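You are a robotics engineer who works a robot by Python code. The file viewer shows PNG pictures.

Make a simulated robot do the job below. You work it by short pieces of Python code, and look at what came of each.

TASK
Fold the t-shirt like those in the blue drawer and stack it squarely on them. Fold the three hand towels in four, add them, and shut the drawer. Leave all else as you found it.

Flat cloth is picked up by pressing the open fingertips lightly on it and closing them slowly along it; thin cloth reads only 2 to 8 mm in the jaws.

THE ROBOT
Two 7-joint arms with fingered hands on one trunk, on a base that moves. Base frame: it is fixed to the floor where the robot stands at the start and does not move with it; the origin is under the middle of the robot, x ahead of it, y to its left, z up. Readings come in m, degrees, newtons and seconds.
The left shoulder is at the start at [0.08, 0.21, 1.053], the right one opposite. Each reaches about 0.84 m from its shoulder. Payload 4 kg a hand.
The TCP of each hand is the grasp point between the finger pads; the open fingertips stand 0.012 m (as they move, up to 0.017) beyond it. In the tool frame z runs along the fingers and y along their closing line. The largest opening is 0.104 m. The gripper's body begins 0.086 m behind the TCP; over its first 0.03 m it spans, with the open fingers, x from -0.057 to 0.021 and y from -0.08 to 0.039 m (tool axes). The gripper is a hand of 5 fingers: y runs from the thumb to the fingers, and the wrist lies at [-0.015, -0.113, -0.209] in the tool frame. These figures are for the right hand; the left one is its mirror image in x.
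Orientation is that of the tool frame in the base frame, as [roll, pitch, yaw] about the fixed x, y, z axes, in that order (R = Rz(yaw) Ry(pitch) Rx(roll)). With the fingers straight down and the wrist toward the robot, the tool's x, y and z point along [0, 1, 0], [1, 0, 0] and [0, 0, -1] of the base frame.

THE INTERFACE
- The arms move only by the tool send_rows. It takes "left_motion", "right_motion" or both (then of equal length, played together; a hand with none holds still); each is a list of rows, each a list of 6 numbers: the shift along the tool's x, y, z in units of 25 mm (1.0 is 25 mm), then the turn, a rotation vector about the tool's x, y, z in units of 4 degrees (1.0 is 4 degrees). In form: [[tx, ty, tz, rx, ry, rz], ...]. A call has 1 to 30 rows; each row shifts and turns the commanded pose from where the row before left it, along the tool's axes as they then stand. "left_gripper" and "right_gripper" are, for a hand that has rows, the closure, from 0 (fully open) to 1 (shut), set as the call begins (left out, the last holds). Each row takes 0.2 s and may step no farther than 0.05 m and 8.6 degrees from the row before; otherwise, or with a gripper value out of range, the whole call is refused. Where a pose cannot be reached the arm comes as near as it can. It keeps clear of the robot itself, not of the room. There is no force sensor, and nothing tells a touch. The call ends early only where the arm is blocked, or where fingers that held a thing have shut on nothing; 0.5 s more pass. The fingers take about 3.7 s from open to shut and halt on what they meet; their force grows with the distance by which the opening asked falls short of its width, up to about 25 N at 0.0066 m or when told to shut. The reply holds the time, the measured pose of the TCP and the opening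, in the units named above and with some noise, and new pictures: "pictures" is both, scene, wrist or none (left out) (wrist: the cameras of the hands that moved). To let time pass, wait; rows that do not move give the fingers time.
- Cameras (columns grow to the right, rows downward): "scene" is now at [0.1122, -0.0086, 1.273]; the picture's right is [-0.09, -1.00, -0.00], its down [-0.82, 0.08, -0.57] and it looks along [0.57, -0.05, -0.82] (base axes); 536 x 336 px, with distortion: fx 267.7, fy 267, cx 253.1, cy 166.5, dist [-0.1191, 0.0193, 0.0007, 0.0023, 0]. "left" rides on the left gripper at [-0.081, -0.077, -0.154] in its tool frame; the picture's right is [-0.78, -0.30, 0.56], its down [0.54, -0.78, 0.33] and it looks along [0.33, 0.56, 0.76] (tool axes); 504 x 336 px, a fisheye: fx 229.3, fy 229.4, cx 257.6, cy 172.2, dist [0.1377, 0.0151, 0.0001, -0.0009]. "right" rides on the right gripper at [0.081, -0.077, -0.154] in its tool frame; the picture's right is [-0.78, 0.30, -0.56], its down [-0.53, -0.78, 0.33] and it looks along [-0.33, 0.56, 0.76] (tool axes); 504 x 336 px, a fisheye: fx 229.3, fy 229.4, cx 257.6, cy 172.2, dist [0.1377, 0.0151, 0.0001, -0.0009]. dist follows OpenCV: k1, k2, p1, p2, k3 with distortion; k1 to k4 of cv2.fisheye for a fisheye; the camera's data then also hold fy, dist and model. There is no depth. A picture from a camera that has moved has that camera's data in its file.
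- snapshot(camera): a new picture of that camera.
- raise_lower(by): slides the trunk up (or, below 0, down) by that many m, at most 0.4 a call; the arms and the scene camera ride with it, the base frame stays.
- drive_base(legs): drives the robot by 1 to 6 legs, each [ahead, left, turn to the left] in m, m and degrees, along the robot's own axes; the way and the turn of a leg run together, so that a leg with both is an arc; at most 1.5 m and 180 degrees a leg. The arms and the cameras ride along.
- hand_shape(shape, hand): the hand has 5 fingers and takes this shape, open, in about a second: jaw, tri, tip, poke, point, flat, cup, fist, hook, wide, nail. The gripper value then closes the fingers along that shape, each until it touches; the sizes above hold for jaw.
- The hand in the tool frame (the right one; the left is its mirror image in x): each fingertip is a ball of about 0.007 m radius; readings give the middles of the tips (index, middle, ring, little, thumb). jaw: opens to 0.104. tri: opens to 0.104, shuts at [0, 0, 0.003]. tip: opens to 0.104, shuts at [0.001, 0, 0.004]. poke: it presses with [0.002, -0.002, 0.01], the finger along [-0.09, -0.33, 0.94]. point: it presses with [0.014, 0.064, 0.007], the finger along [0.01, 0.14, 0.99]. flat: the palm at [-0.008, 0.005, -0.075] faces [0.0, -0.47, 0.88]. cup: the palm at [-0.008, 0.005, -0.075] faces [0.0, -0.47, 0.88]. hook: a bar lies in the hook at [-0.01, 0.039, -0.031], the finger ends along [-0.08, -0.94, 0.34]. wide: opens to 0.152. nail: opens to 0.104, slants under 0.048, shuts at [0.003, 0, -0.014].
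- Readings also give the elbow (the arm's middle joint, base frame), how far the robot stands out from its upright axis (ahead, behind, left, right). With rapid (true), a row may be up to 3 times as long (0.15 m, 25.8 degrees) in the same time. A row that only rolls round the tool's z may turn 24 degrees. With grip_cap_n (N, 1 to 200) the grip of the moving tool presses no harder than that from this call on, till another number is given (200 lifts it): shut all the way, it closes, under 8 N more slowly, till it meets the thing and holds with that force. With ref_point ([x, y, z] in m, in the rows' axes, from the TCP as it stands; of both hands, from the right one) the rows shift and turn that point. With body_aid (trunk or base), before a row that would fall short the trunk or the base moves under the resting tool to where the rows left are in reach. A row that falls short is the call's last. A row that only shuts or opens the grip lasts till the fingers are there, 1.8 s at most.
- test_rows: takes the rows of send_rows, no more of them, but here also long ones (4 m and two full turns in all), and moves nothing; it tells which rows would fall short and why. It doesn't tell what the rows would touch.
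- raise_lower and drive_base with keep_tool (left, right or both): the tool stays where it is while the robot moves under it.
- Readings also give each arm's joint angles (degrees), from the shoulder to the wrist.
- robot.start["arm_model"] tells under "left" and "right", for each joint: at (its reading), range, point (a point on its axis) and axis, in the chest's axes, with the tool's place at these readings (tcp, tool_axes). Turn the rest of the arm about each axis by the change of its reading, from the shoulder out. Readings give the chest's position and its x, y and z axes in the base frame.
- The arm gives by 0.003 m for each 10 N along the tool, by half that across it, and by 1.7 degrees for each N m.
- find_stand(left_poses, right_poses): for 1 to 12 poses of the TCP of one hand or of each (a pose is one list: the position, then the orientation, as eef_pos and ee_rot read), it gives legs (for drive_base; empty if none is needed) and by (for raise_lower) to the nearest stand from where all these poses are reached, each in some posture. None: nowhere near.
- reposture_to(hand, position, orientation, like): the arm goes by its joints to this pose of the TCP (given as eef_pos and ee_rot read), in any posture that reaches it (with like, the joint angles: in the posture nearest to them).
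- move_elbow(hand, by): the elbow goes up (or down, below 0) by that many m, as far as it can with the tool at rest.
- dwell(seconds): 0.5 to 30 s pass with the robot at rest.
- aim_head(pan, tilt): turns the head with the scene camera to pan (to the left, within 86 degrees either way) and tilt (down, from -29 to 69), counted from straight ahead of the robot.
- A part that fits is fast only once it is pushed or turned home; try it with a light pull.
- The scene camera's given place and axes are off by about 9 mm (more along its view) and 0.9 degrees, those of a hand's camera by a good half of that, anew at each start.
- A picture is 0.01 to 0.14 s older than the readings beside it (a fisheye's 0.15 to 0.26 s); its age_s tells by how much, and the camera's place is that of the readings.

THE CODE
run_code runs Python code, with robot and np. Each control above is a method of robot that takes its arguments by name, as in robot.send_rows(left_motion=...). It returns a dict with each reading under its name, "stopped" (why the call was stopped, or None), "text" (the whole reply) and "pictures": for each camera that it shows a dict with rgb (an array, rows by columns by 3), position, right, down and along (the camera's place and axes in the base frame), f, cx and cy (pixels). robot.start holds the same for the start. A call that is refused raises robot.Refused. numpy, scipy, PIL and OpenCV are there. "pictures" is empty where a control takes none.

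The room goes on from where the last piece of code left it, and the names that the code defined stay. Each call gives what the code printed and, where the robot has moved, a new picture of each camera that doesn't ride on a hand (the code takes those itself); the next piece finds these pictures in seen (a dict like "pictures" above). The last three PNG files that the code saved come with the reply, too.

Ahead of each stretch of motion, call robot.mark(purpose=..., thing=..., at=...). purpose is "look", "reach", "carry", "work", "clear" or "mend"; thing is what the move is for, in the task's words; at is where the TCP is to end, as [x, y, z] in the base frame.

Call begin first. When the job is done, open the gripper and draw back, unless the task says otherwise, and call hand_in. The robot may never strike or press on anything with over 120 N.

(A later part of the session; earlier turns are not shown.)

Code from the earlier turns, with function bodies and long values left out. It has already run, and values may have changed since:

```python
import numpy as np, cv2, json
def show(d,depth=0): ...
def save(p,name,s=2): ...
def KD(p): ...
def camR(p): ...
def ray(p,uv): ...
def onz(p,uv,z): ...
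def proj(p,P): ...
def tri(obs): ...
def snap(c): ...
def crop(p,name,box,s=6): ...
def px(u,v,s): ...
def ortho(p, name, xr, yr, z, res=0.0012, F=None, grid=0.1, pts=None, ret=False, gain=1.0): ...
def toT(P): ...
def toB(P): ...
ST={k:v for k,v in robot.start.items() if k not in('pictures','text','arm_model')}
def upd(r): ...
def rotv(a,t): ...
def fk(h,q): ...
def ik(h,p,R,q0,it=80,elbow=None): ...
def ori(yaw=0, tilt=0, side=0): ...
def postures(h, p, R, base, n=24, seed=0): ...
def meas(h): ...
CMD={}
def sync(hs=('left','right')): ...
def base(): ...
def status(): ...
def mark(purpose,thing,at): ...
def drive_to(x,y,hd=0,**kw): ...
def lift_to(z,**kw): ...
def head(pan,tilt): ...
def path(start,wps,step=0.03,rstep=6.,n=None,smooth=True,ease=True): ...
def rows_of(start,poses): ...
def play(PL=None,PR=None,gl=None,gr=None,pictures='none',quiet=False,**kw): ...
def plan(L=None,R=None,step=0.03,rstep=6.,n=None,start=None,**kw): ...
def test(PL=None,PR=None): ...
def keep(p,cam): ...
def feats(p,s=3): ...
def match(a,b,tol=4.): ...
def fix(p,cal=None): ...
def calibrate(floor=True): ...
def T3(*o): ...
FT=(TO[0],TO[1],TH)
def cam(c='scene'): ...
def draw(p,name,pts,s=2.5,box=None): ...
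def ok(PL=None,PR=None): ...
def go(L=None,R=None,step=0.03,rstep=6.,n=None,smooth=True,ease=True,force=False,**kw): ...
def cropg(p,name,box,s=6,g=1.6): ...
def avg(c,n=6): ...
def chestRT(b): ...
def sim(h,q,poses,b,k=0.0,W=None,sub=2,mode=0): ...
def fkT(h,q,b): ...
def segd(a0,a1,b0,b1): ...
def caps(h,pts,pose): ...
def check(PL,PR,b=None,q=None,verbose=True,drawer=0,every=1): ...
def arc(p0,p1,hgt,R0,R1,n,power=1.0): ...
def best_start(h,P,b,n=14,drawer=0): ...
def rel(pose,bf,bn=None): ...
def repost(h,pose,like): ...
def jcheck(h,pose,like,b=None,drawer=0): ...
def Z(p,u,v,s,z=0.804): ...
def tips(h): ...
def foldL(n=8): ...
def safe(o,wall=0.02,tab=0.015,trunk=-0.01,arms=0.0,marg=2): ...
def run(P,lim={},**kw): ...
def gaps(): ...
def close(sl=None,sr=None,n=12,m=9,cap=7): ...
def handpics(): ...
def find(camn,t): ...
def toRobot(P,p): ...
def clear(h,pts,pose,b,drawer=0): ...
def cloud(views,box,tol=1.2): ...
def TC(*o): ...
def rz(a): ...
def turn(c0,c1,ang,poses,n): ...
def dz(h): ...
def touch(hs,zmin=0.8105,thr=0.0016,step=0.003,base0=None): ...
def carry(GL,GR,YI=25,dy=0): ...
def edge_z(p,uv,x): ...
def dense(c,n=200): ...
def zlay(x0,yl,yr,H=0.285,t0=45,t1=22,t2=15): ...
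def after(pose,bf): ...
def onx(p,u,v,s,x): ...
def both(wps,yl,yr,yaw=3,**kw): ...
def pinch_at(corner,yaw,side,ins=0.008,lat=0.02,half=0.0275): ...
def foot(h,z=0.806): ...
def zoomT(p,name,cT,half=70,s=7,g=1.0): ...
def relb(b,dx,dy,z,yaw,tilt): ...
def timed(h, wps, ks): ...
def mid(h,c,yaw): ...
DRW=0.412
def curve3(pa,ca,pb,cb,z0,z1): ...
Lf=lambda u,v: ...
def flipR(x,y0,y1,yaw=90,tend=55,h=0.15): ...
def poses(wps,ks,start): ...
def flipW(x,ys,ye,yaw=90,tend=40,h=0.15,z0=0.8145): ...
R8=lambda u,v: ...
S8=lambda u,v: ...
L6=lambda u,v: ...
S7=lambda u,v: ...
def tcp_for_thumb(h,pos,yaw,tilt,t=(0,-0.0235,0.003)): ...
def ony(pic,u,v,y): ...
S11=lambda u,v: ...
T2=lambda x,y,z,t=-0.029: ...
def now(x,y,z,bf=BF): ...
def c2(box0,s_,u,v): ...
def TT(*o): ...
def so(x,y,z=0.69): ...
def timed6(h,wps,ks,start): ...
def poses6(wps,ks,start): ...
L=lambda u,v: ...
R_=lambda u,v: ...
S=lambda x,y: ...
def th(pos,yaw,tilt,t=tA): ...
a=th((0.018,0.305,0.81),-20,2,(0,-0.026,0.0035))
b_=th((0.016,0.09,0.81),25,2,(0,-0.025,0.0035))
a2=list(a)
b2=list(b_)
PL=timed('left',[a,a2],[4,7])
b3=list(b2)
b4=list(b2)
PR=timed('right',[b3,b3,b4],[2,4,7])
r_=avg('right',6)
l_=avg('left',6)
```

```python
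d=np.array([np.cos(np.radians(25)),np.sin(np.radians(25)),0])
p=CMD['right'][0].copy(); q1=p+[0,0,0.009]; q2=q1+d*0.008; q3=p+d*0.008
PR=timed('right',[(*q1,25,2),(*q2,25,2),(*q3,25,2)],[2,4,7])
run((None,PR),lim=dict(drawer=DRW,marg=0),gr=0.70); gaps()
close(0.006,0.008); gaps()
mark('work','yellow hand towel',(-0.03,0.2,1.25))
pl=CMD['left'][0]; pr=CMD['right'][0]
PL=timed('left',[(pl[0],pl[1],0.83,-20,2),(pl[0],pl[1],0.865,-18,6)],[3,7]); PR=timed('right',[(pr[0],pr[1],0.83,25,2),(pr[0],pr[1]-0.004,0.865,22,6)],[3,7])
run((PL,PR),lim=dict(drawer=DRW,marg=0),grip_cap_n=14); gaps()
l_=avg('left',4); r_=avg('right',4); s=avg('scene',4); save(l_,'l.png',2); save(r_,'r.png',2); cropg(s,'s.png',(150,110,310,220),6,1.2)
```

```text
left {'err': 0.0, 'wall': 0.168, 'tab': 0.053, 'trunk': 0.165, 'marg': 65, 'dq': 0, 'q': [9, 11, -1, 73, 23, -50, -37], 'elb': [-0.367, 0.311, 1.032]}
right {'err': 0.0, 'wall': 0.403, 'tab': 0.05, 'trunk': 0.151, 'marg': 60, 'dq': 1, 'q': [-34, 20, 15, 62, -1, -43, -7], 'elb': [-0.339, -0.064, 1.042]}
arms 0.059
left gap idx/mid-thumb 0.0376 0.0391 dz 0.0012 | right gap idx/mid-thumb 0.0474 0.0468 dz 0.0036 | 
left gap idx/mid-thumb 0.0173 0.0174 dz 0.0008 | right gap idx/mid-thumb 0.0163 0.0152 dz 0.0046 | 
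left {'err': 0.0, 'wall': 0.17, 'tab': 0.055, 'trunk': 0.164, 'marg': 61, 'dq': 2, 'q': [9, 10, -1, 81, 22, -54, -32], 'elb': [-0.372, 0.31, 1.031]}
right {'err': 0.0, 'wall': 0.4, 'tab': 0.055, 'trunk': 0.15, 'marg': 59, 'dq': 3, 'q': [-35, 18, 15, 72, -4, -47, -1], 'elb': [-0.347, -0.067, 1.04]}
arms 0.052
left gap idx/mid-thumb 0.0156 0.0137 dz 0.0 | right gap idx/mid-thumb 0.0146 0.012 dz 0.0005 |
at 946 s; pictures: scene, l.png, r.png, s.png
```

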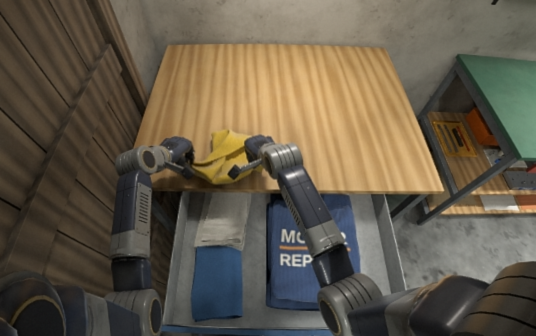

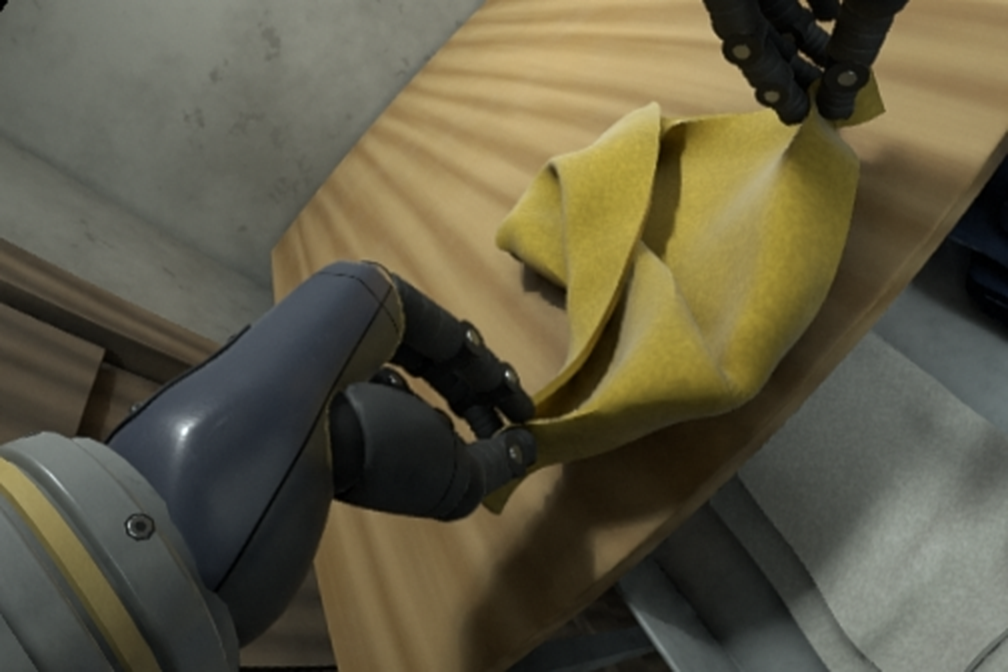

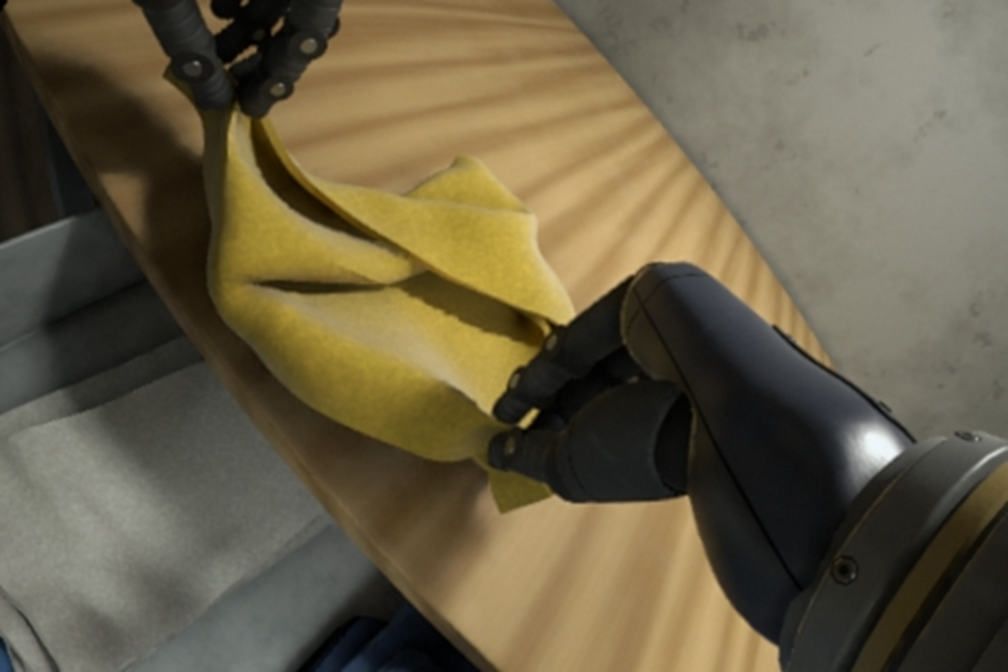

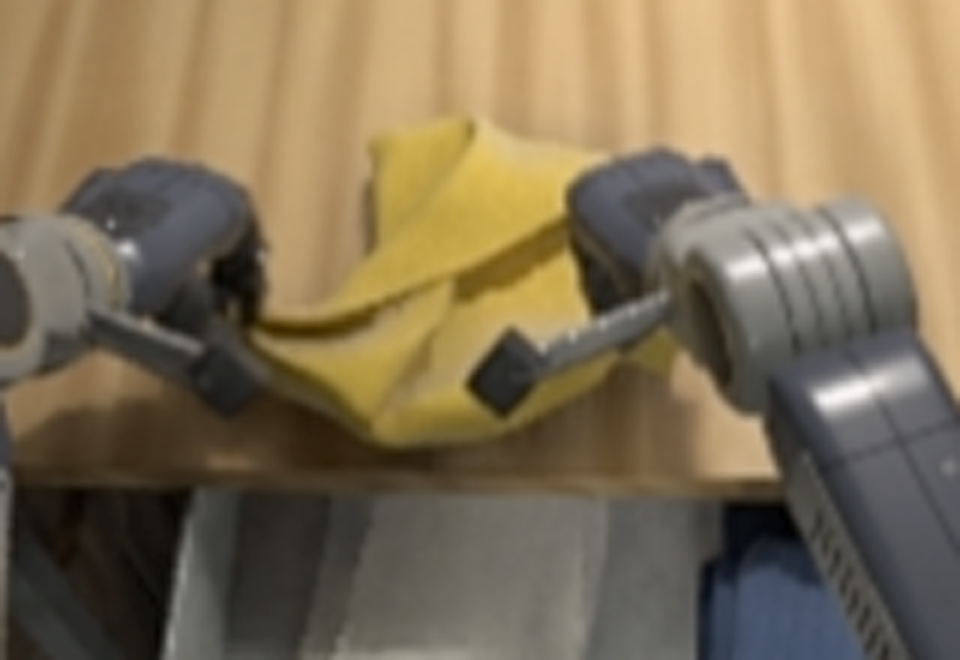

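```python
print(CMD['left'][0],CMD['right'][0])
PL=timed('left',[(0.06,0.285,0.97,-16,16),(0.08,0.26,1.10,-14,28)],[7,15]); PR=timed('right',[(0.06,0.075,0.97,18,16),(0.08,0.04,1.10,14,28)],[7,15])
run((PL,PR),lim=dict(drawer=DRW,marg=0)); gaps()
l_=avg('left',3); r_=avg('right',3); s=avg('scene',3); save(l_,'l.png',2); save(r_,'r.png',2); save(s,'s.png',2.2)
```

```text
[0.04793706 0.2941038  0.865     ] [0.0530297  0.10326723 0.865     ]
left {'err': 0.0, 'wall': 0.17, 'tab': 0.114, 'trunk': 0.162, 'marg': 38, 'dq': 2, 'q': [5, 17, -2, 109, 18, -63, -15], 'elb': [-0.338, 0.312, 1.037]}
right {'err': 0.0, 'wall': 0.406, 'tab': 0.114, 'trunk': 0.146, 'marg': 41, 'dq': 3, 'q': [-31, 20, 17, 106, -4, -60, -2], 'elb': [-0.338, -0.067, 1.042]}
arms 0.058
left gap idx/mid-thumb 0.0164 0.0142 dz 0.0004 | right gap idx/mid-thumb 0.0143 0.0114 dz 0.0002 |
at 950 s; pictures: scene, l.png, r.png, s.png
```

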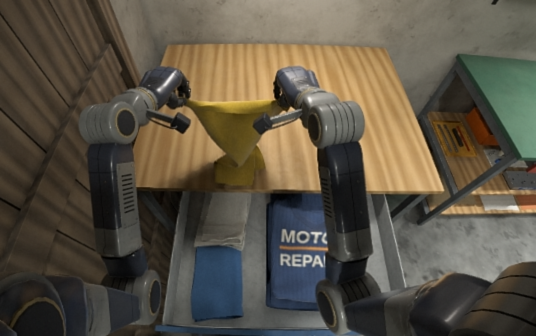

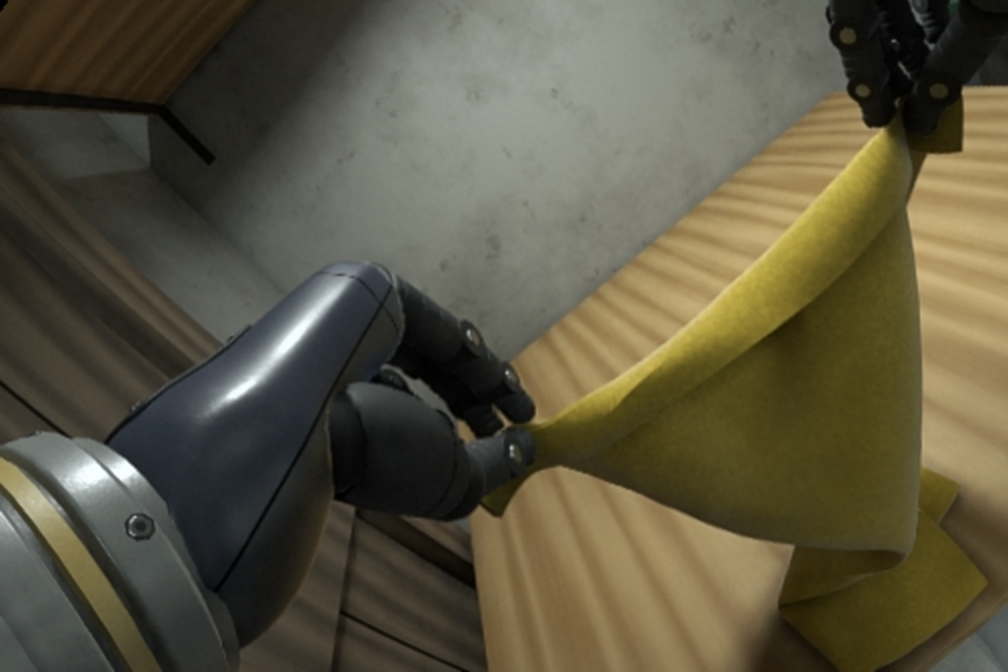

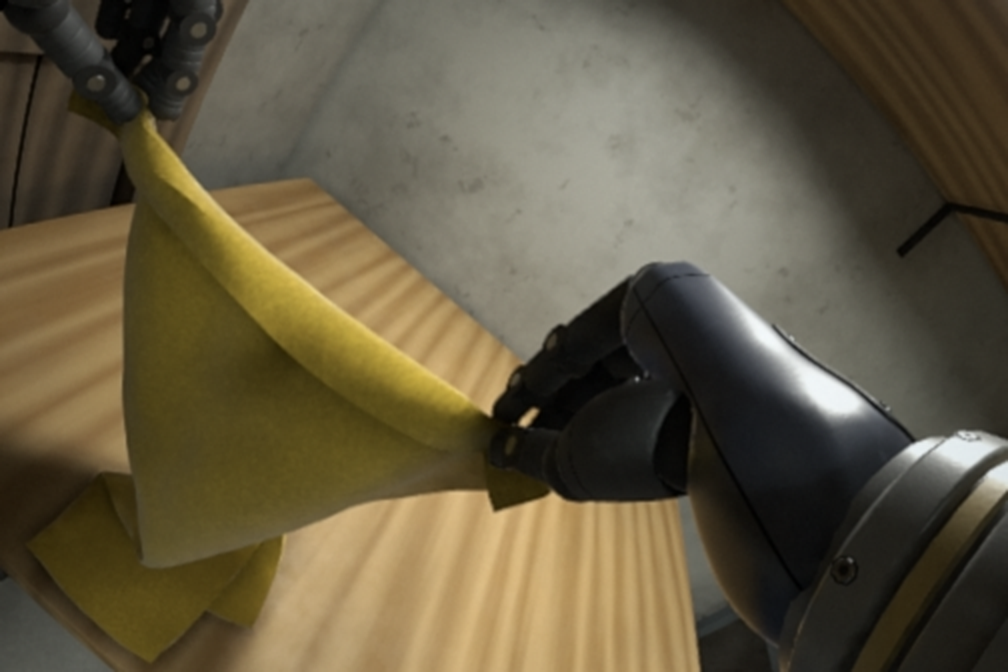

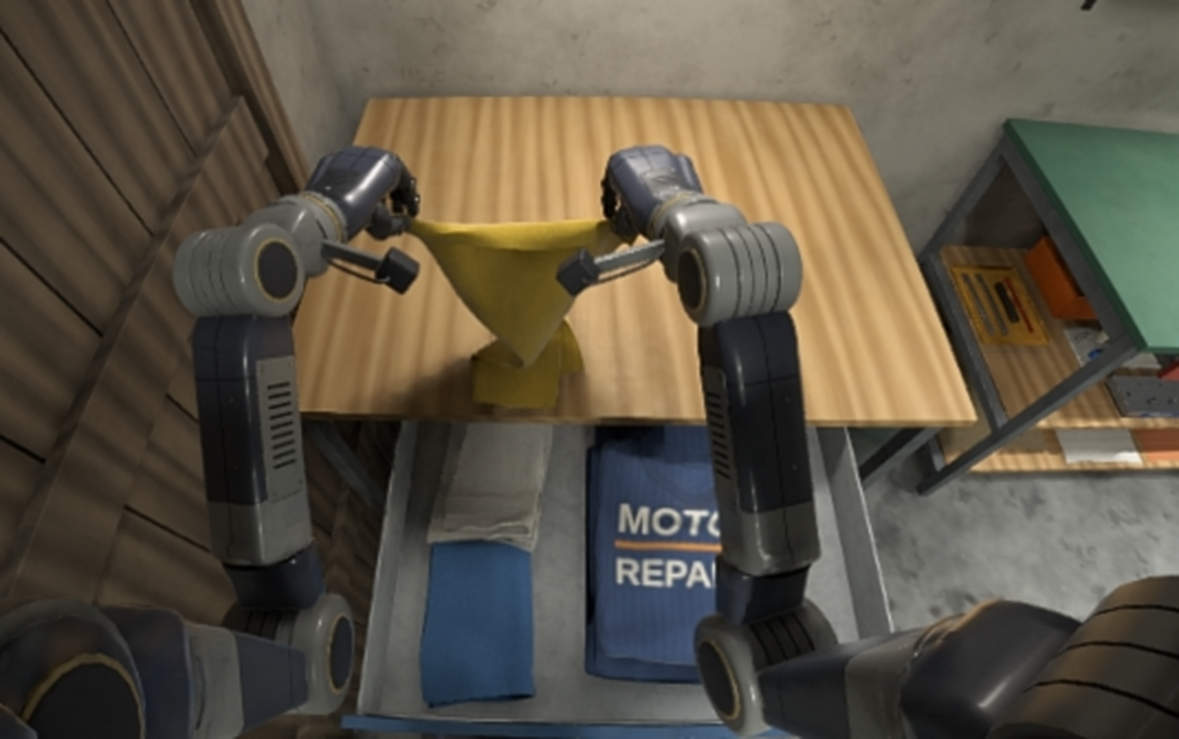

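```python
PL=timed('left',[(0.10,0.235,1.29,-14,40)],[12]); PR=timed('right',[(0.10,0.013,1.29,14,40)],[12])
run((PL,PR),lim=dict(drawer=DRW,marg=0)); gaps()
import time; time.sleep(2)
l_=avg('left',2); r_=avg('right',2); s=avg('scene',2); save(l_,'l.png',2); save(r_,'r.png',2); save(s,'s.png',2.2)
```

```text
left {'err': 0.0, 'wall': 0.192, 'tab': 0.218, 'trunk': 0.171, 'marg': 33, 'dq': 2, 'q': [4, 43, -5, 113, 15, -79, -3], 'elb': [-0.217, 0.319, 1.096]}
right {'err': 0.0, 'wall': 0.464, 'tab': 0.223, 'trunk': 0.145, 'marg': 35, 'dq': 2, 'q': [-26, 45, 17, 111, -2, -78, -11], 'elb': [-0.231, -0.023, 1.104]}
arms 0.084
left gap idx/mid-thumb 0.0154 0.0127 dz 0.0009 | right gap idx/mid-thumb 0.0143 0.0114 dz 0.0 |
at 956 s; pictures: scene, l.png, r.png, s.png
```

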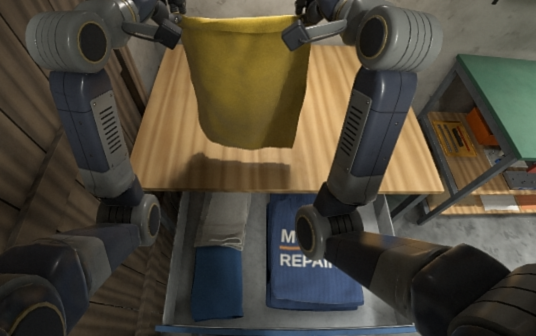

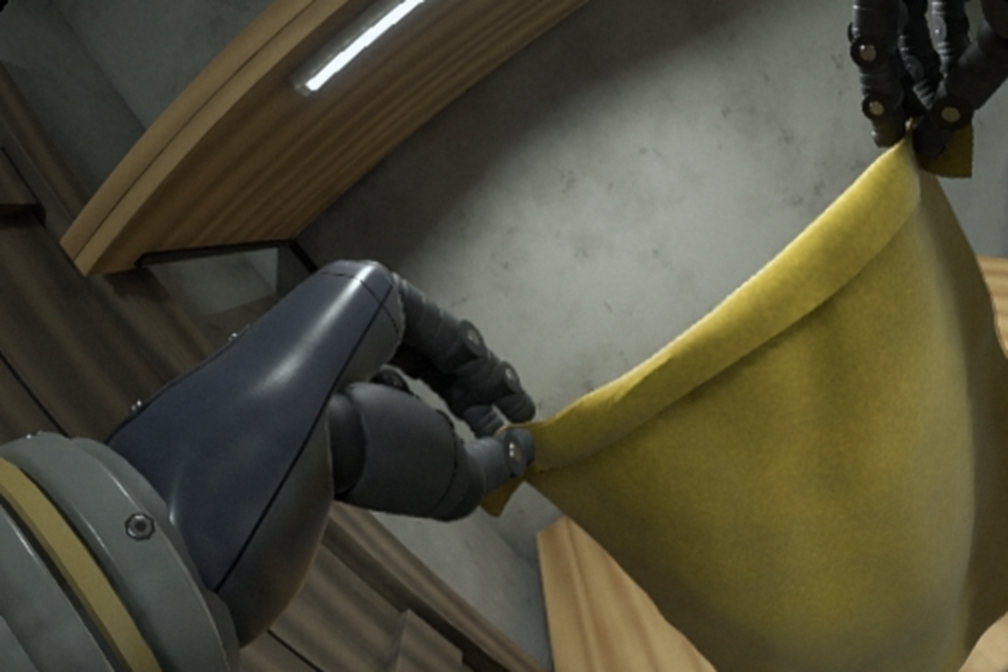

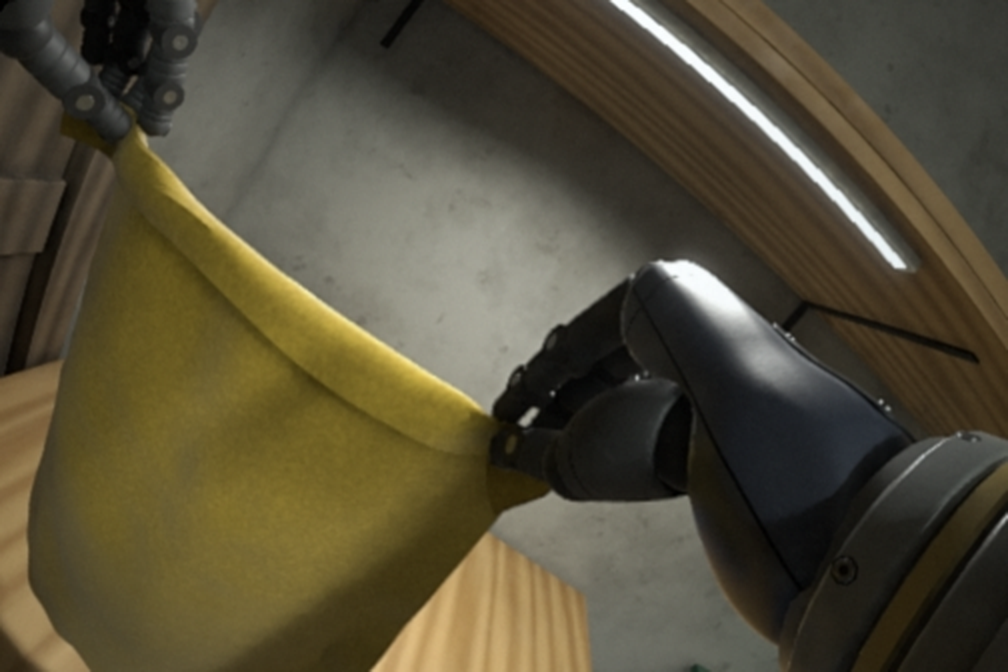

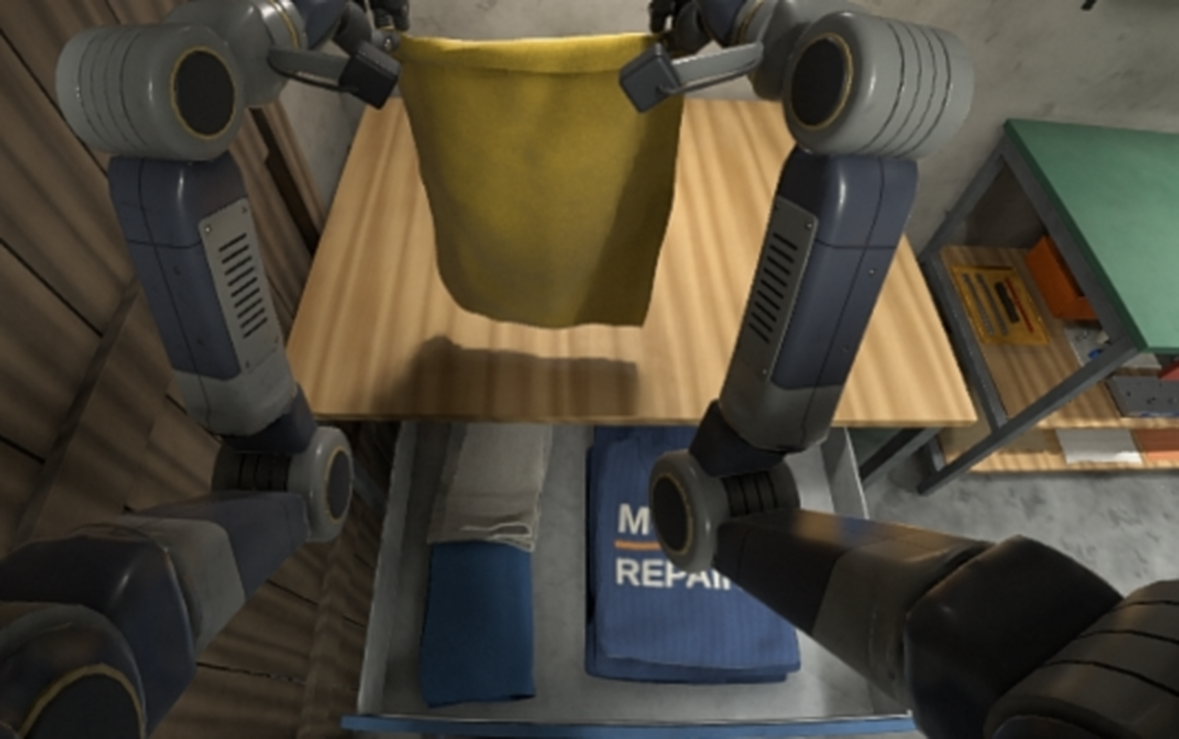

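```python
s=avg('scene',5); r_=avg('right',5); l_=avg('left',5)
for u,v in((643,325),(555,327),(470,312),(440,270)): print(onx(s,u,v,2.2,0.10).round(3),Z(s,u,v,2.2,0.86))
for u,v in((635,363),(440,338),(415,358),(470,349)): print(Z(s,u,v,2.2,0.802))
cropg(s,'s.png',(165,10,325,200),5,1.5)
```

```text
[ 0.1   -0.016  0.879] [ 0.1136 -0.0191  0.86  ]
[0.1   0.105 0.873] [0.1095 0.1054 0.86  ]
[0.1   0.219 0.908] [0.1357 0.2282 0.86  ]
[0.1   0.245 0.994] [0.2156 0.2813 0.86  ]
[ 0.0861 -0.0124  0.802 ]
[0.1296 0.2812 0.802 ]
[0.0934 0.315  0.802 ]
[0.1097 0.2334 0.802 ]
at 957 s; pictures: s.png
```

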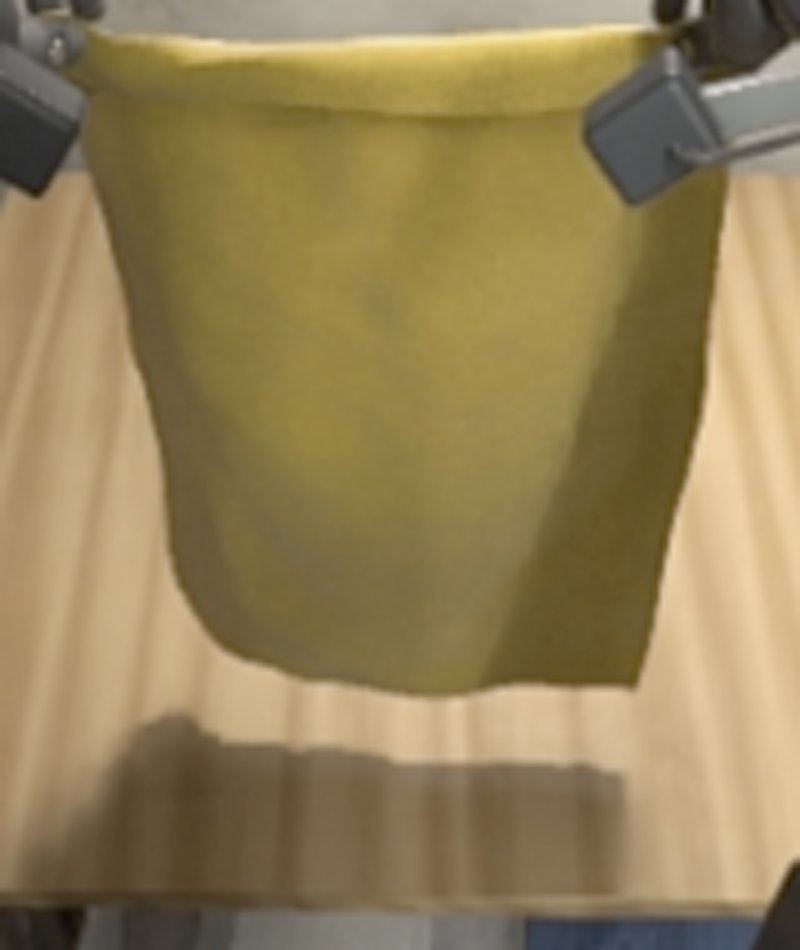

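```python
BF=np.array([-0.565,0.094,0,1.33])
q={h:ST[h+'_joint angles'] for h in('left','right')}
W=[(-0.07,1.27,34),(-0.07,1.205,32),(-0.01,1.2,34),(0.06,1.17,36),(0.13,1.12,38),(0.20,1.06,42),(0.255,1.015,45),(0.2,1.0,40),(0.12,0.93,32),(0.055,0.83,10)]
ks=[5,9,13,17,21,25,29,33,38,44]
PL=poses([(x,0.235,z,0,t) for x,z,t in W],ks,[0.019,0.235,1.29,-14,40]); PR=poses([(x,0.013,z,16,t) for x,z,t in W],ks,[0.019,0.013,1.29,14,40])
o=check(PL,PR,b=BF,q=q,drawer=DRW)
```

```text
left {'err': 0.0, 'wall': 0.2, 'tab': 0.063, 'trunk': 0.114, 'marg': 16, 'dq': 22, 'q': [-1, 23, -12, 57, -9, -35, 19], 'elb': [-0.387, 0.307, 1.047]}
right {'err': 0.0, 'wall': 0.483, 'tab': 0.063, 'trunk': 0.111, 'marg': 17, 'dq': 37, 'q': [-20, 26, 17, 54, 6, -33, -18], 'elb': [-0.38, -0.07, 1.053]}
arms 0.045
at 957 s; pictures: none, as the robot has not moved
```

```python
W=[(-0.07,1.27,34),(-0.07,1.205,30),(-0.01,1.2,30),(0.06,1.17,28),(0.13,1.12,27),(0.20,1.06,26),(0.255,1.015,26),(0.2,1.0,24),(0.12,0.93,18),(0.055,0.83,6)]
PL=poses([(x,0.235,z,0,t) for x,z,t in W],ks,[0.019,0.235,1.29,-14,40]); PR=poses([(x,0.013,z,16,t) for x,z,t in W],ks,[0.019,0.013,1.29,14,40])
o=check(PL,PR,b=BF,q=q,drawer=DRW)
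print(np.array([s_[0] for s_ in sim('right',q['right'],PR,BF,0.01,mode=3)]).round().astype(int)[::3])
```

```text
left {'err': 0.0, 'wall': 0.2, 'tab': 0.065, 'trunk': 0.118, 'marg': 16, 'dq': 9, 'q': [-2, 26, -10, 56, -7, -39, 16], 'elb': [-0.374, 0.304, 1.052]}
right {'err': 0.0, 'wall': 0.478, 'tab': 0.065, 'trunk': 0.114, 'marg': 12, 'dq': 11, 'q': [-21, 29, 20, 52, 2, -38, -18], 'elb': [-0.368, -0.062, 1.06]}
arms 0.043
[[-26  43  16 117  -2 -83 -10]
 [-28  41  15 127  -3 -94  -9]
 [-29  34  16 127  -2 -91  -9]
 [-29  28  17 125  -1 -85  -8]
 [-26  33  18 114   1 -79 -11]
 [-24  37  18 102   2 -73 -13]
 [-21  40  19  88   3 -64 -16]
 [-19  44  19  71   5 -53 -20]
 [-15  51  18  50   7 -40 -24]
 [-10  63  18  21  14 -23 -33]
 [-11  59  18  27  13 -25 -32]
 [-15  47  19  46   9 -34 -26]
 [-18  37  19  55   8 -37 -23]
 [-20  31  20  58   6 -38 -21]
 [-21  29  20  54   3 -38 -18]]
at 957 s; pictures: none, as the robot has not moved
```

```python
drive_to(-0.555,0.094,0)
yl=CMD['left'][0][1]; yr=CMD['right'][0][1]; print(yl,yr)
PL=timed('left',[(-0.06,yl,1.27,-4,34),(-0.07,yl,1.205,0,30)],[7,12]); PR=timed('right',[(-0.06,yr,1.27,16,34),(-0.07,yr,1.205,16,30)],[7,12])
run((PL,PR),lim=dict(drawer=DRW,marg=0)); gaps(); time.sleep(1.5)
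s=avg('scene',3); save(s,'s.png',2.2); r_=avg('right',3); save(r_,'r.png',2); l_=avg('left',3); save(l_,'l.png',2)
```

```text
0.23695776850476513 0.014496737432308277
left {'err': 0.0, 'wall': 0.194, 'tab': 0.223, 'trunk': 0.11, 'marg': 16, 'dq': 4, 'q': [-3, 25, -14, 131, -12, -90, 11], 'elb': [-0.368, 0.308, 1.05]}
right {'err': 0.0, 'wall': 0.492, 'tab': 0.225, 'trunk': 0.107, 'marg': 18, 'dq': 4, 'q': [-30, 26, 17, 129, -2, -88, -7], 'elb': [-0.377, -0.049, 1.052]}
arms 0.057
left gap idx/mid-thumb 0.0154 0.0127 dz 0.0001 | right gap idx/mid-thumb 0.0143 0.0114 dz -0.0003 |
at 965 s; pictures: scene, s.png, r.png, l.png
```

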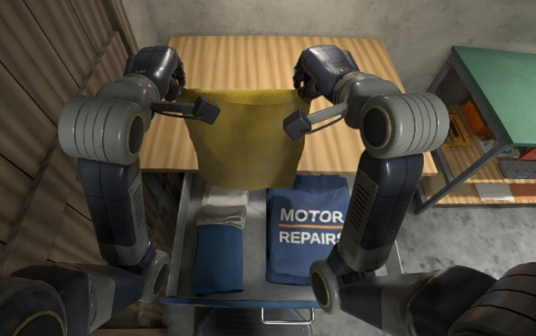

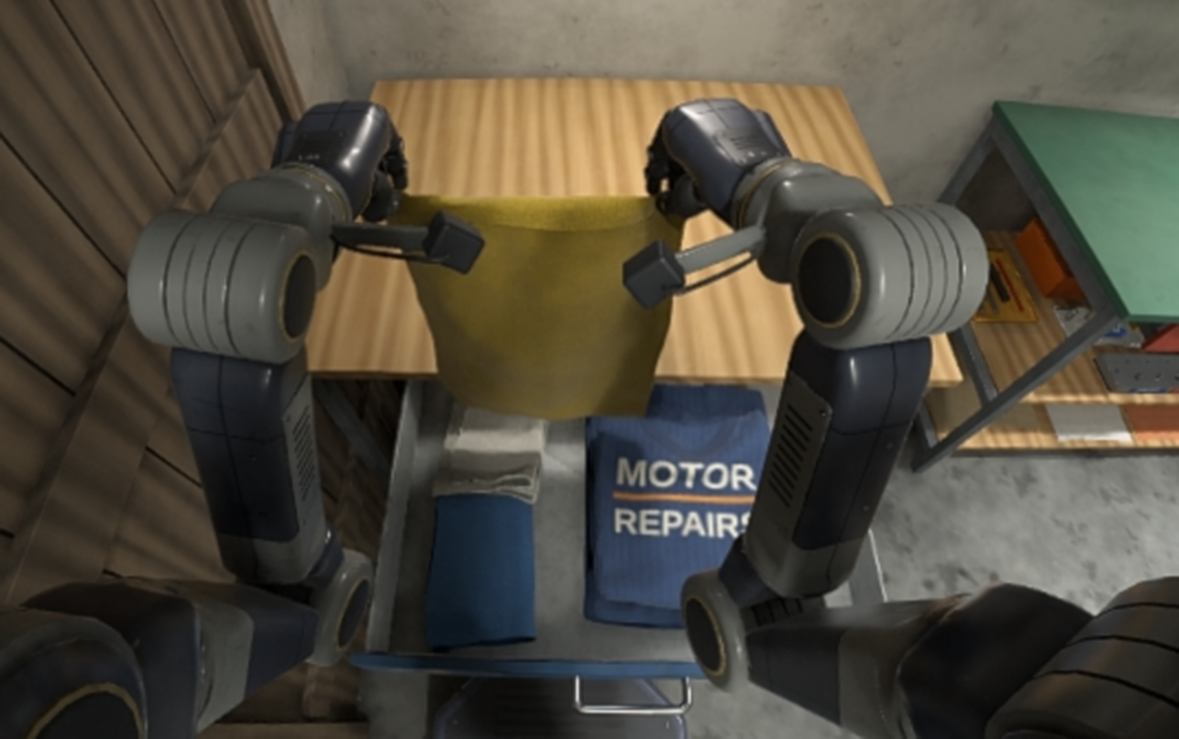

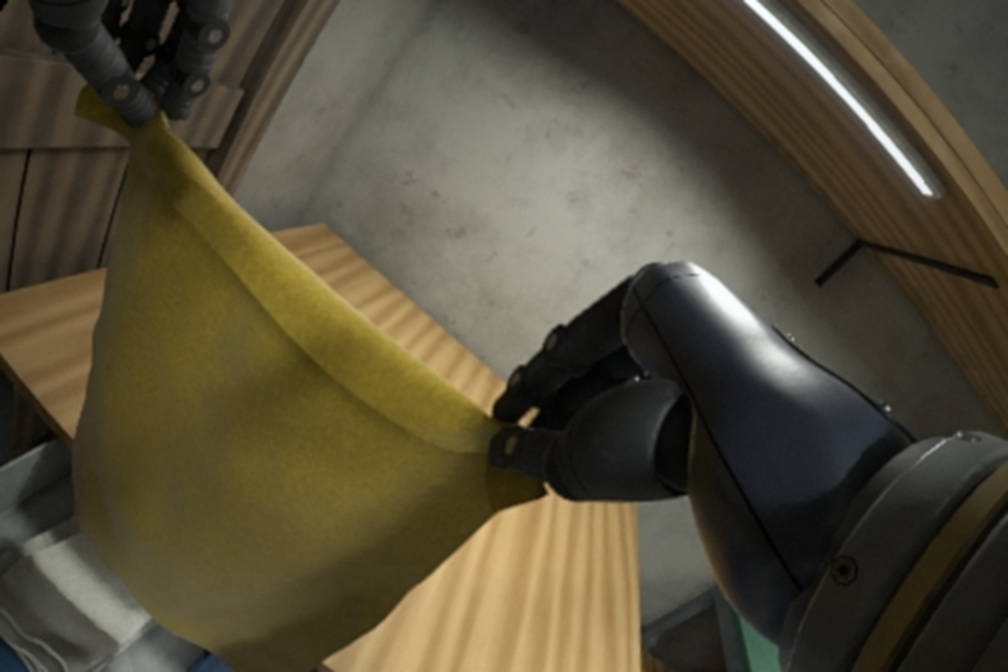

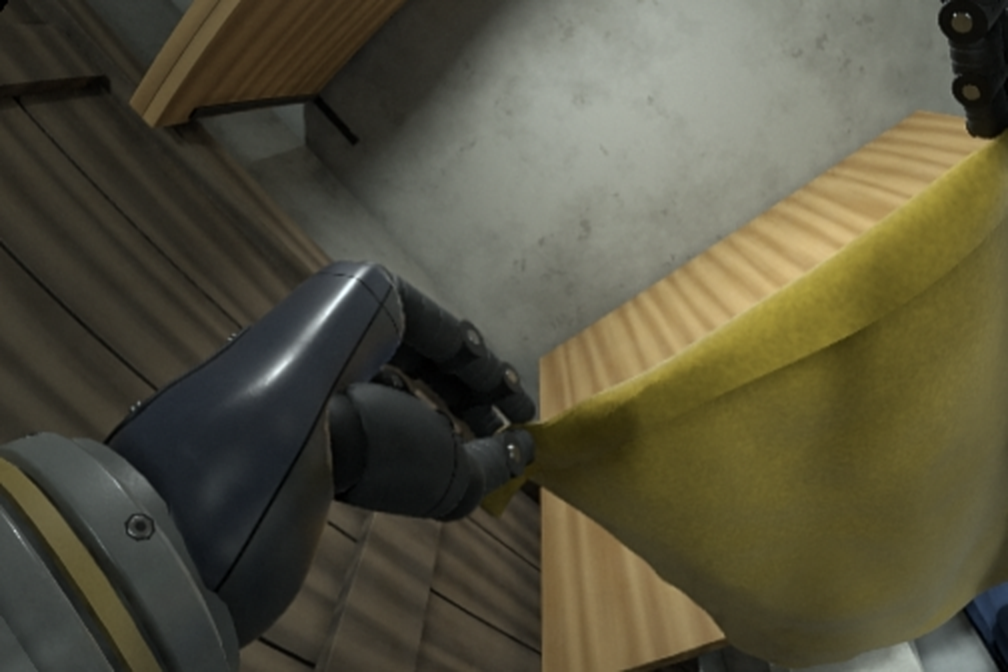

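```python
for u,v in((645,415),(555,419),(490,410),(460,395),(440,372)): print(Z(s,u,v,2.2,0.788))
s=avg('scene',8); r_=avg('right',6); l_=avg('left',6)
cropg(s,'s.png',(180,120,310,205),8,1.7); cropg(l_,'l.png',(310,250,440,336),8,1.8); cropg(r_,'r.png',(10,170,130,336),6,1.8)
```

```text
[-0.0623 -0.0225  0.788 ]
[-0.0694  0.1058  0.788 ]
[-0.0558  0.1993  0.788 ]
[-0.0316  0.2449  0.788 ]
[0.0074 0.2789 0.788 ]
at 965 s; pictures: s.png, l.png, r.png
```

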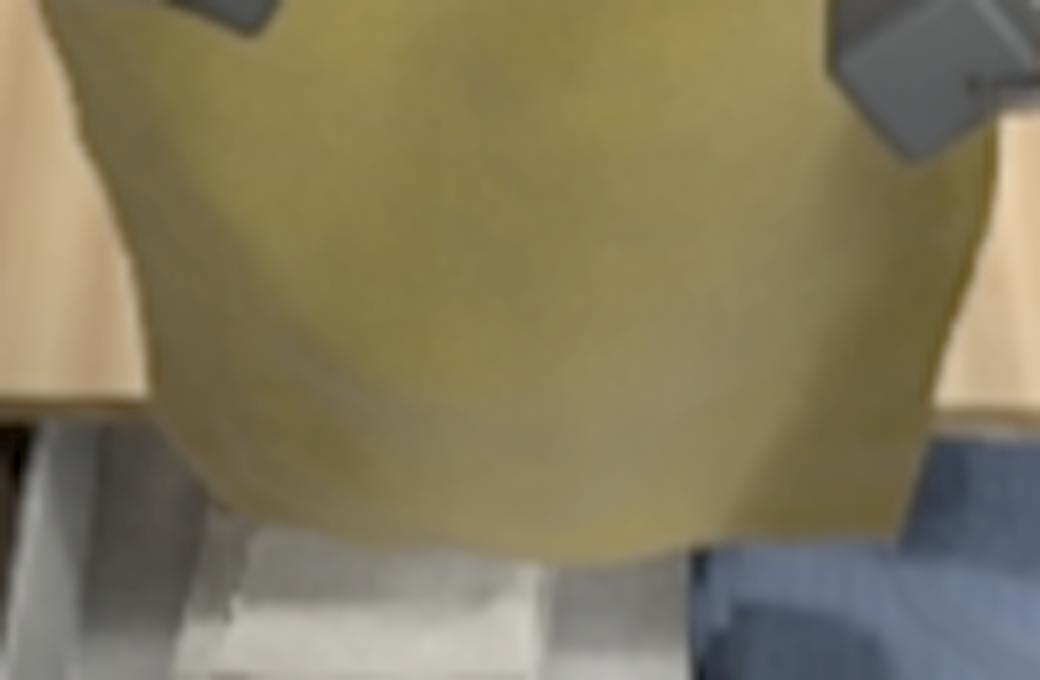

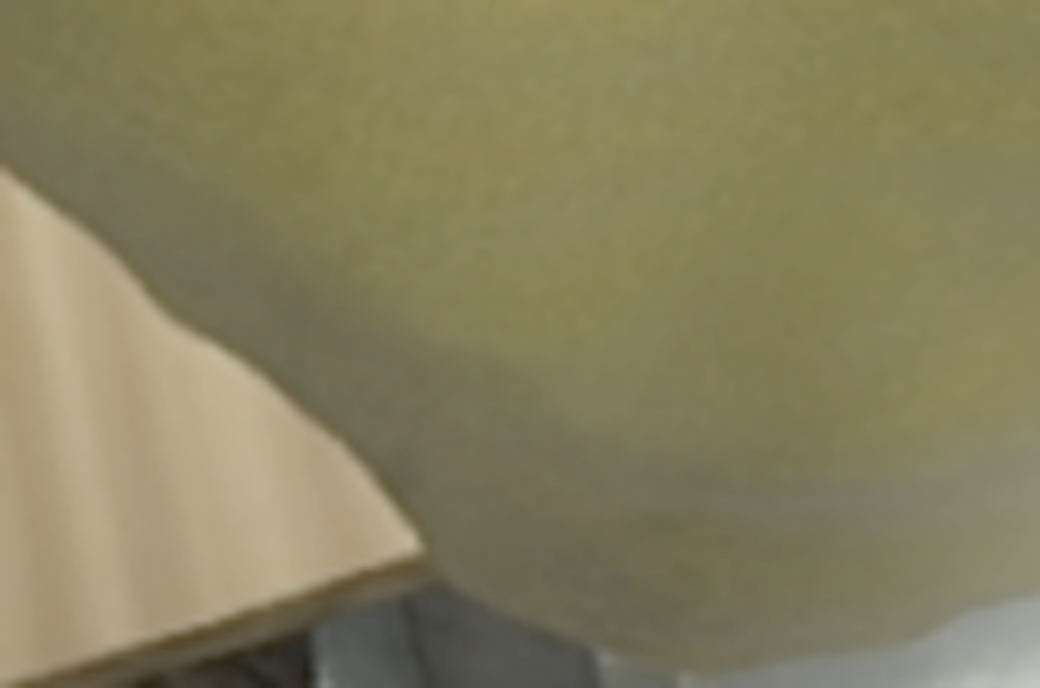

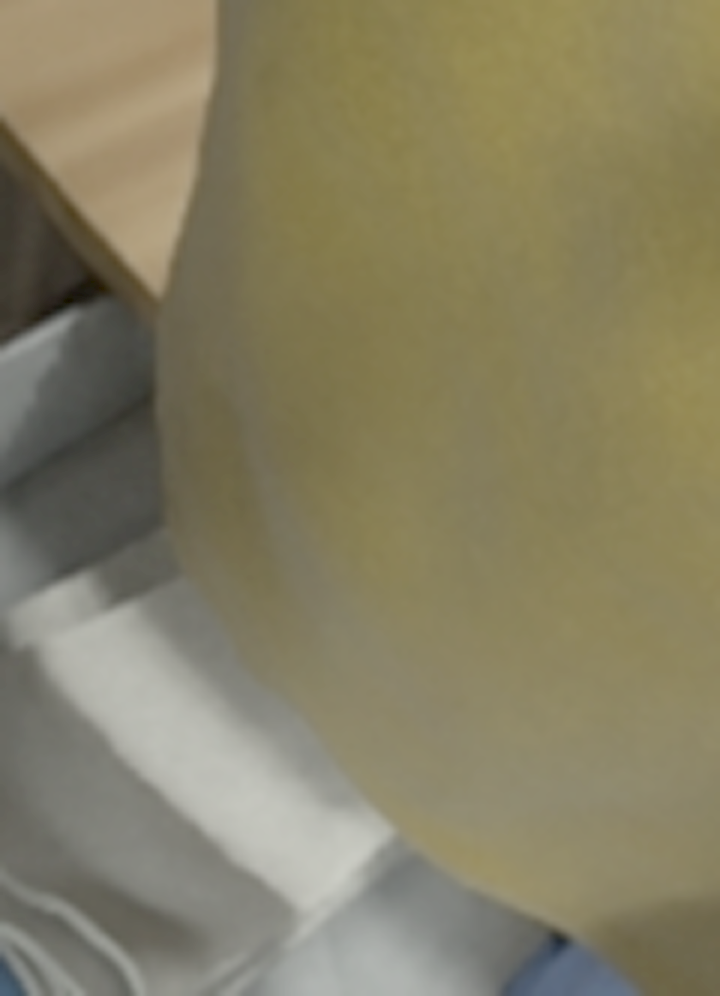

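```python
W=[(-0.08,1.192,30),(-0.01,1.19,30),(0.06,1.168,28),(0.13,1.122,27)]; ks=[3,9,14,19]
PL=timed('left',[(x,yl,z,0,t) for x,z,t in W],ks); PR=timed('right',[(x,yr,z,16,t) for x,z,t in W],ks)
run((PL,PR),lim=dict(drawer=DRW,marg=0)); gaps()
s=avg('scene',4); cropg(s,'s.png',(160,50,340,210),6,1.3); r_=avg('right',3); save(r_,'r.png',2); l_=avg('left',3); save(l_,'l.png',2)
```

```text
left {'err': 0.0, 'wall': 0.203, 'tab': 0.214, 'trunk': 0.101, 'marg': 14, 'dq': 4, 'q': [-1, 39, -10, 83, -6, -59, 13], 'elb': [-0.305, 0.309, 1.083]}
right {'err': 0.0, 'wall': 0.492, 'tab': 0.216, 'trunk': 0.099, 'marg': 16, 'dq': 4, 'q': [-19, 41, 18, 81, 5, -58, -17], 'elb': [-0.305, -0.045, 1.091]}
arms 0.055
left gap idx/mid-thumb 0.0167 0.014 dz -0.0009 | right gap idx/mid-thumb 0.0143 0.0114 dz -0.001 |
at 970 s; pictures: scene, s.png, r.png, l.png
```

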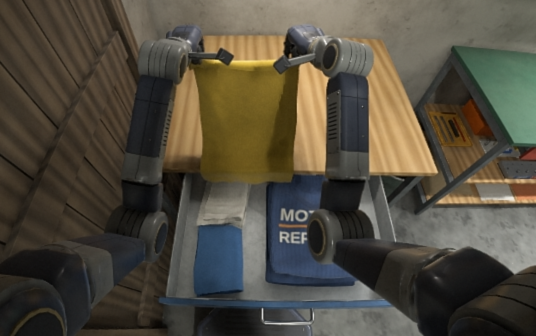

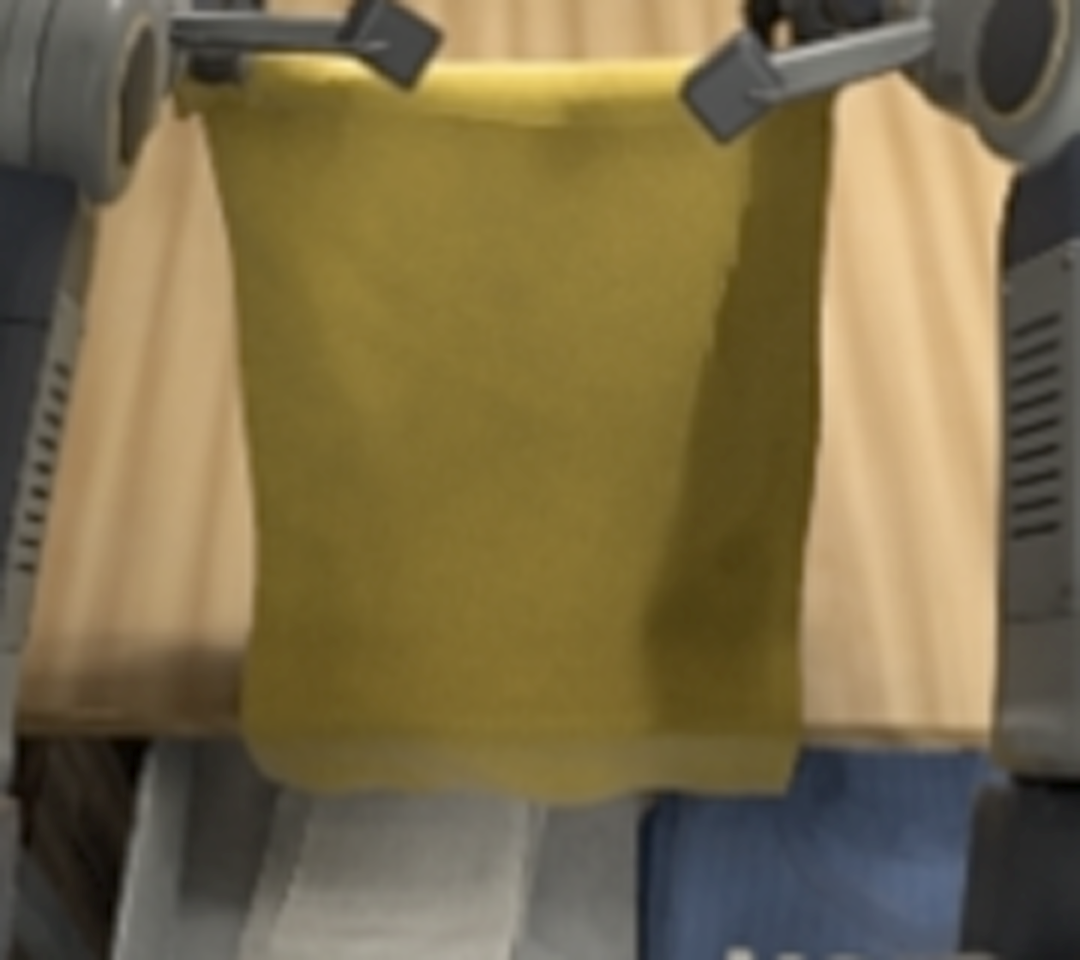

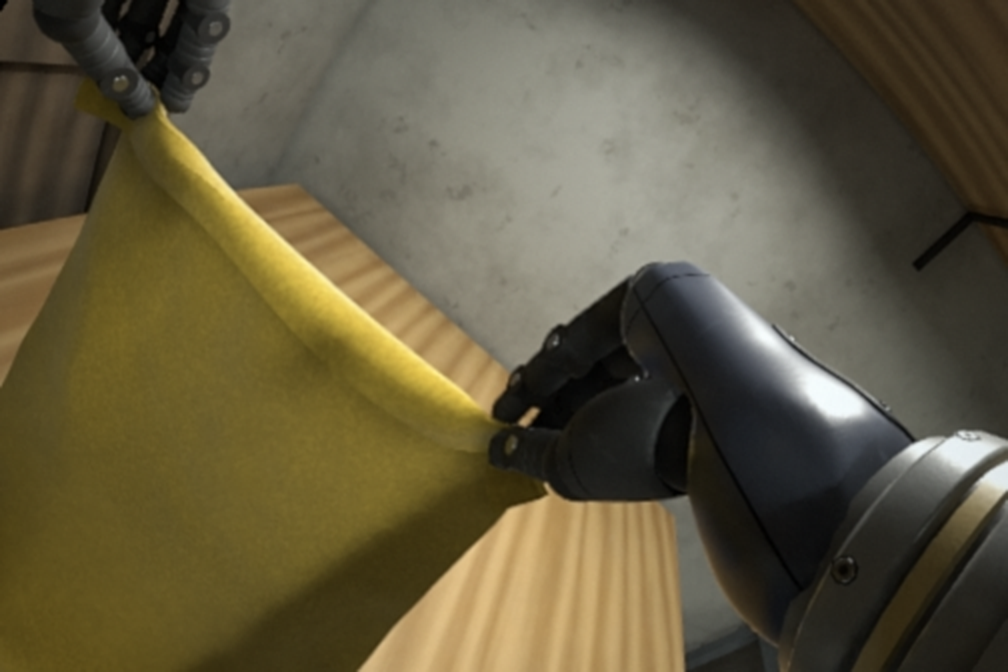

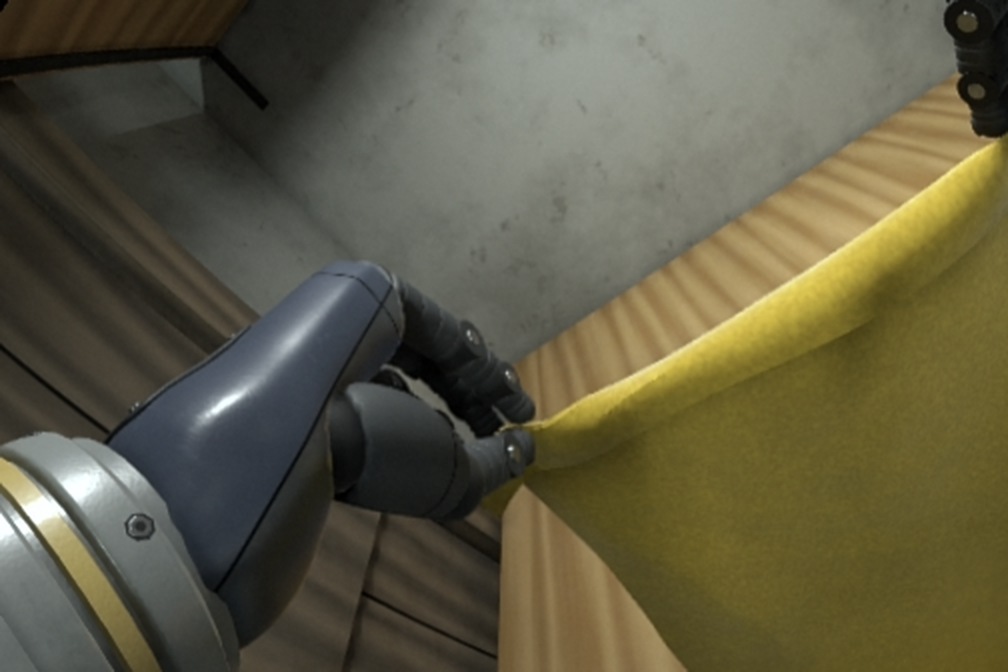

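```python
W=[(0.20,1.062,26),(0.255,1.018,26)]; ks=[5,10]
PL=timed('left',[(x,yl,z,0,t) for x,z,t in W],ks); PR=timed('right',[(x,yr,z,16,t) for x,z,t in W],ks)
run((PL,PR),lim=dict(drawer=DRW,marg=0)); gaps()
s=avg('scene',8); ortho(s,'o.png',(-0.06,0.30),(-0.08,0.34),0.805,F=FT,res=0.0005,grid=0.05,gain=1.3); r_=avg('right',4); save(r_,'r.png',2); l_=avg('left',4); save(l_,'l.png',2)
```

```text
left {'err': 0.0, 'wall': 0.203, 'tab': 0.239, 'trunk': 0.199, 'marg': 28, 'dq': 6, 'q': [-4, 57, -9, 30, -9, -26, 19], 'elb': [-0.236, 0.297, 1.15]}
right {'err': 0.0, 'wall': 0.478, 'tab': 0.239, 'trunk': 0.176, 'marg': 23, 'dq': 7, 'q': [-10, 60, 17, 25, 14, -25, -33], 'elb': [-0.227, -0.062, 1.165]}
arms 0.055
left gap idx/mid-thumb 0.0167 0.014 dz -0.0008 | right gap idx/mid-thumb 0.0143 0.0114 dz -0.001 |
at 974 s; pictures: scene, o.png, r.png, l.png
```

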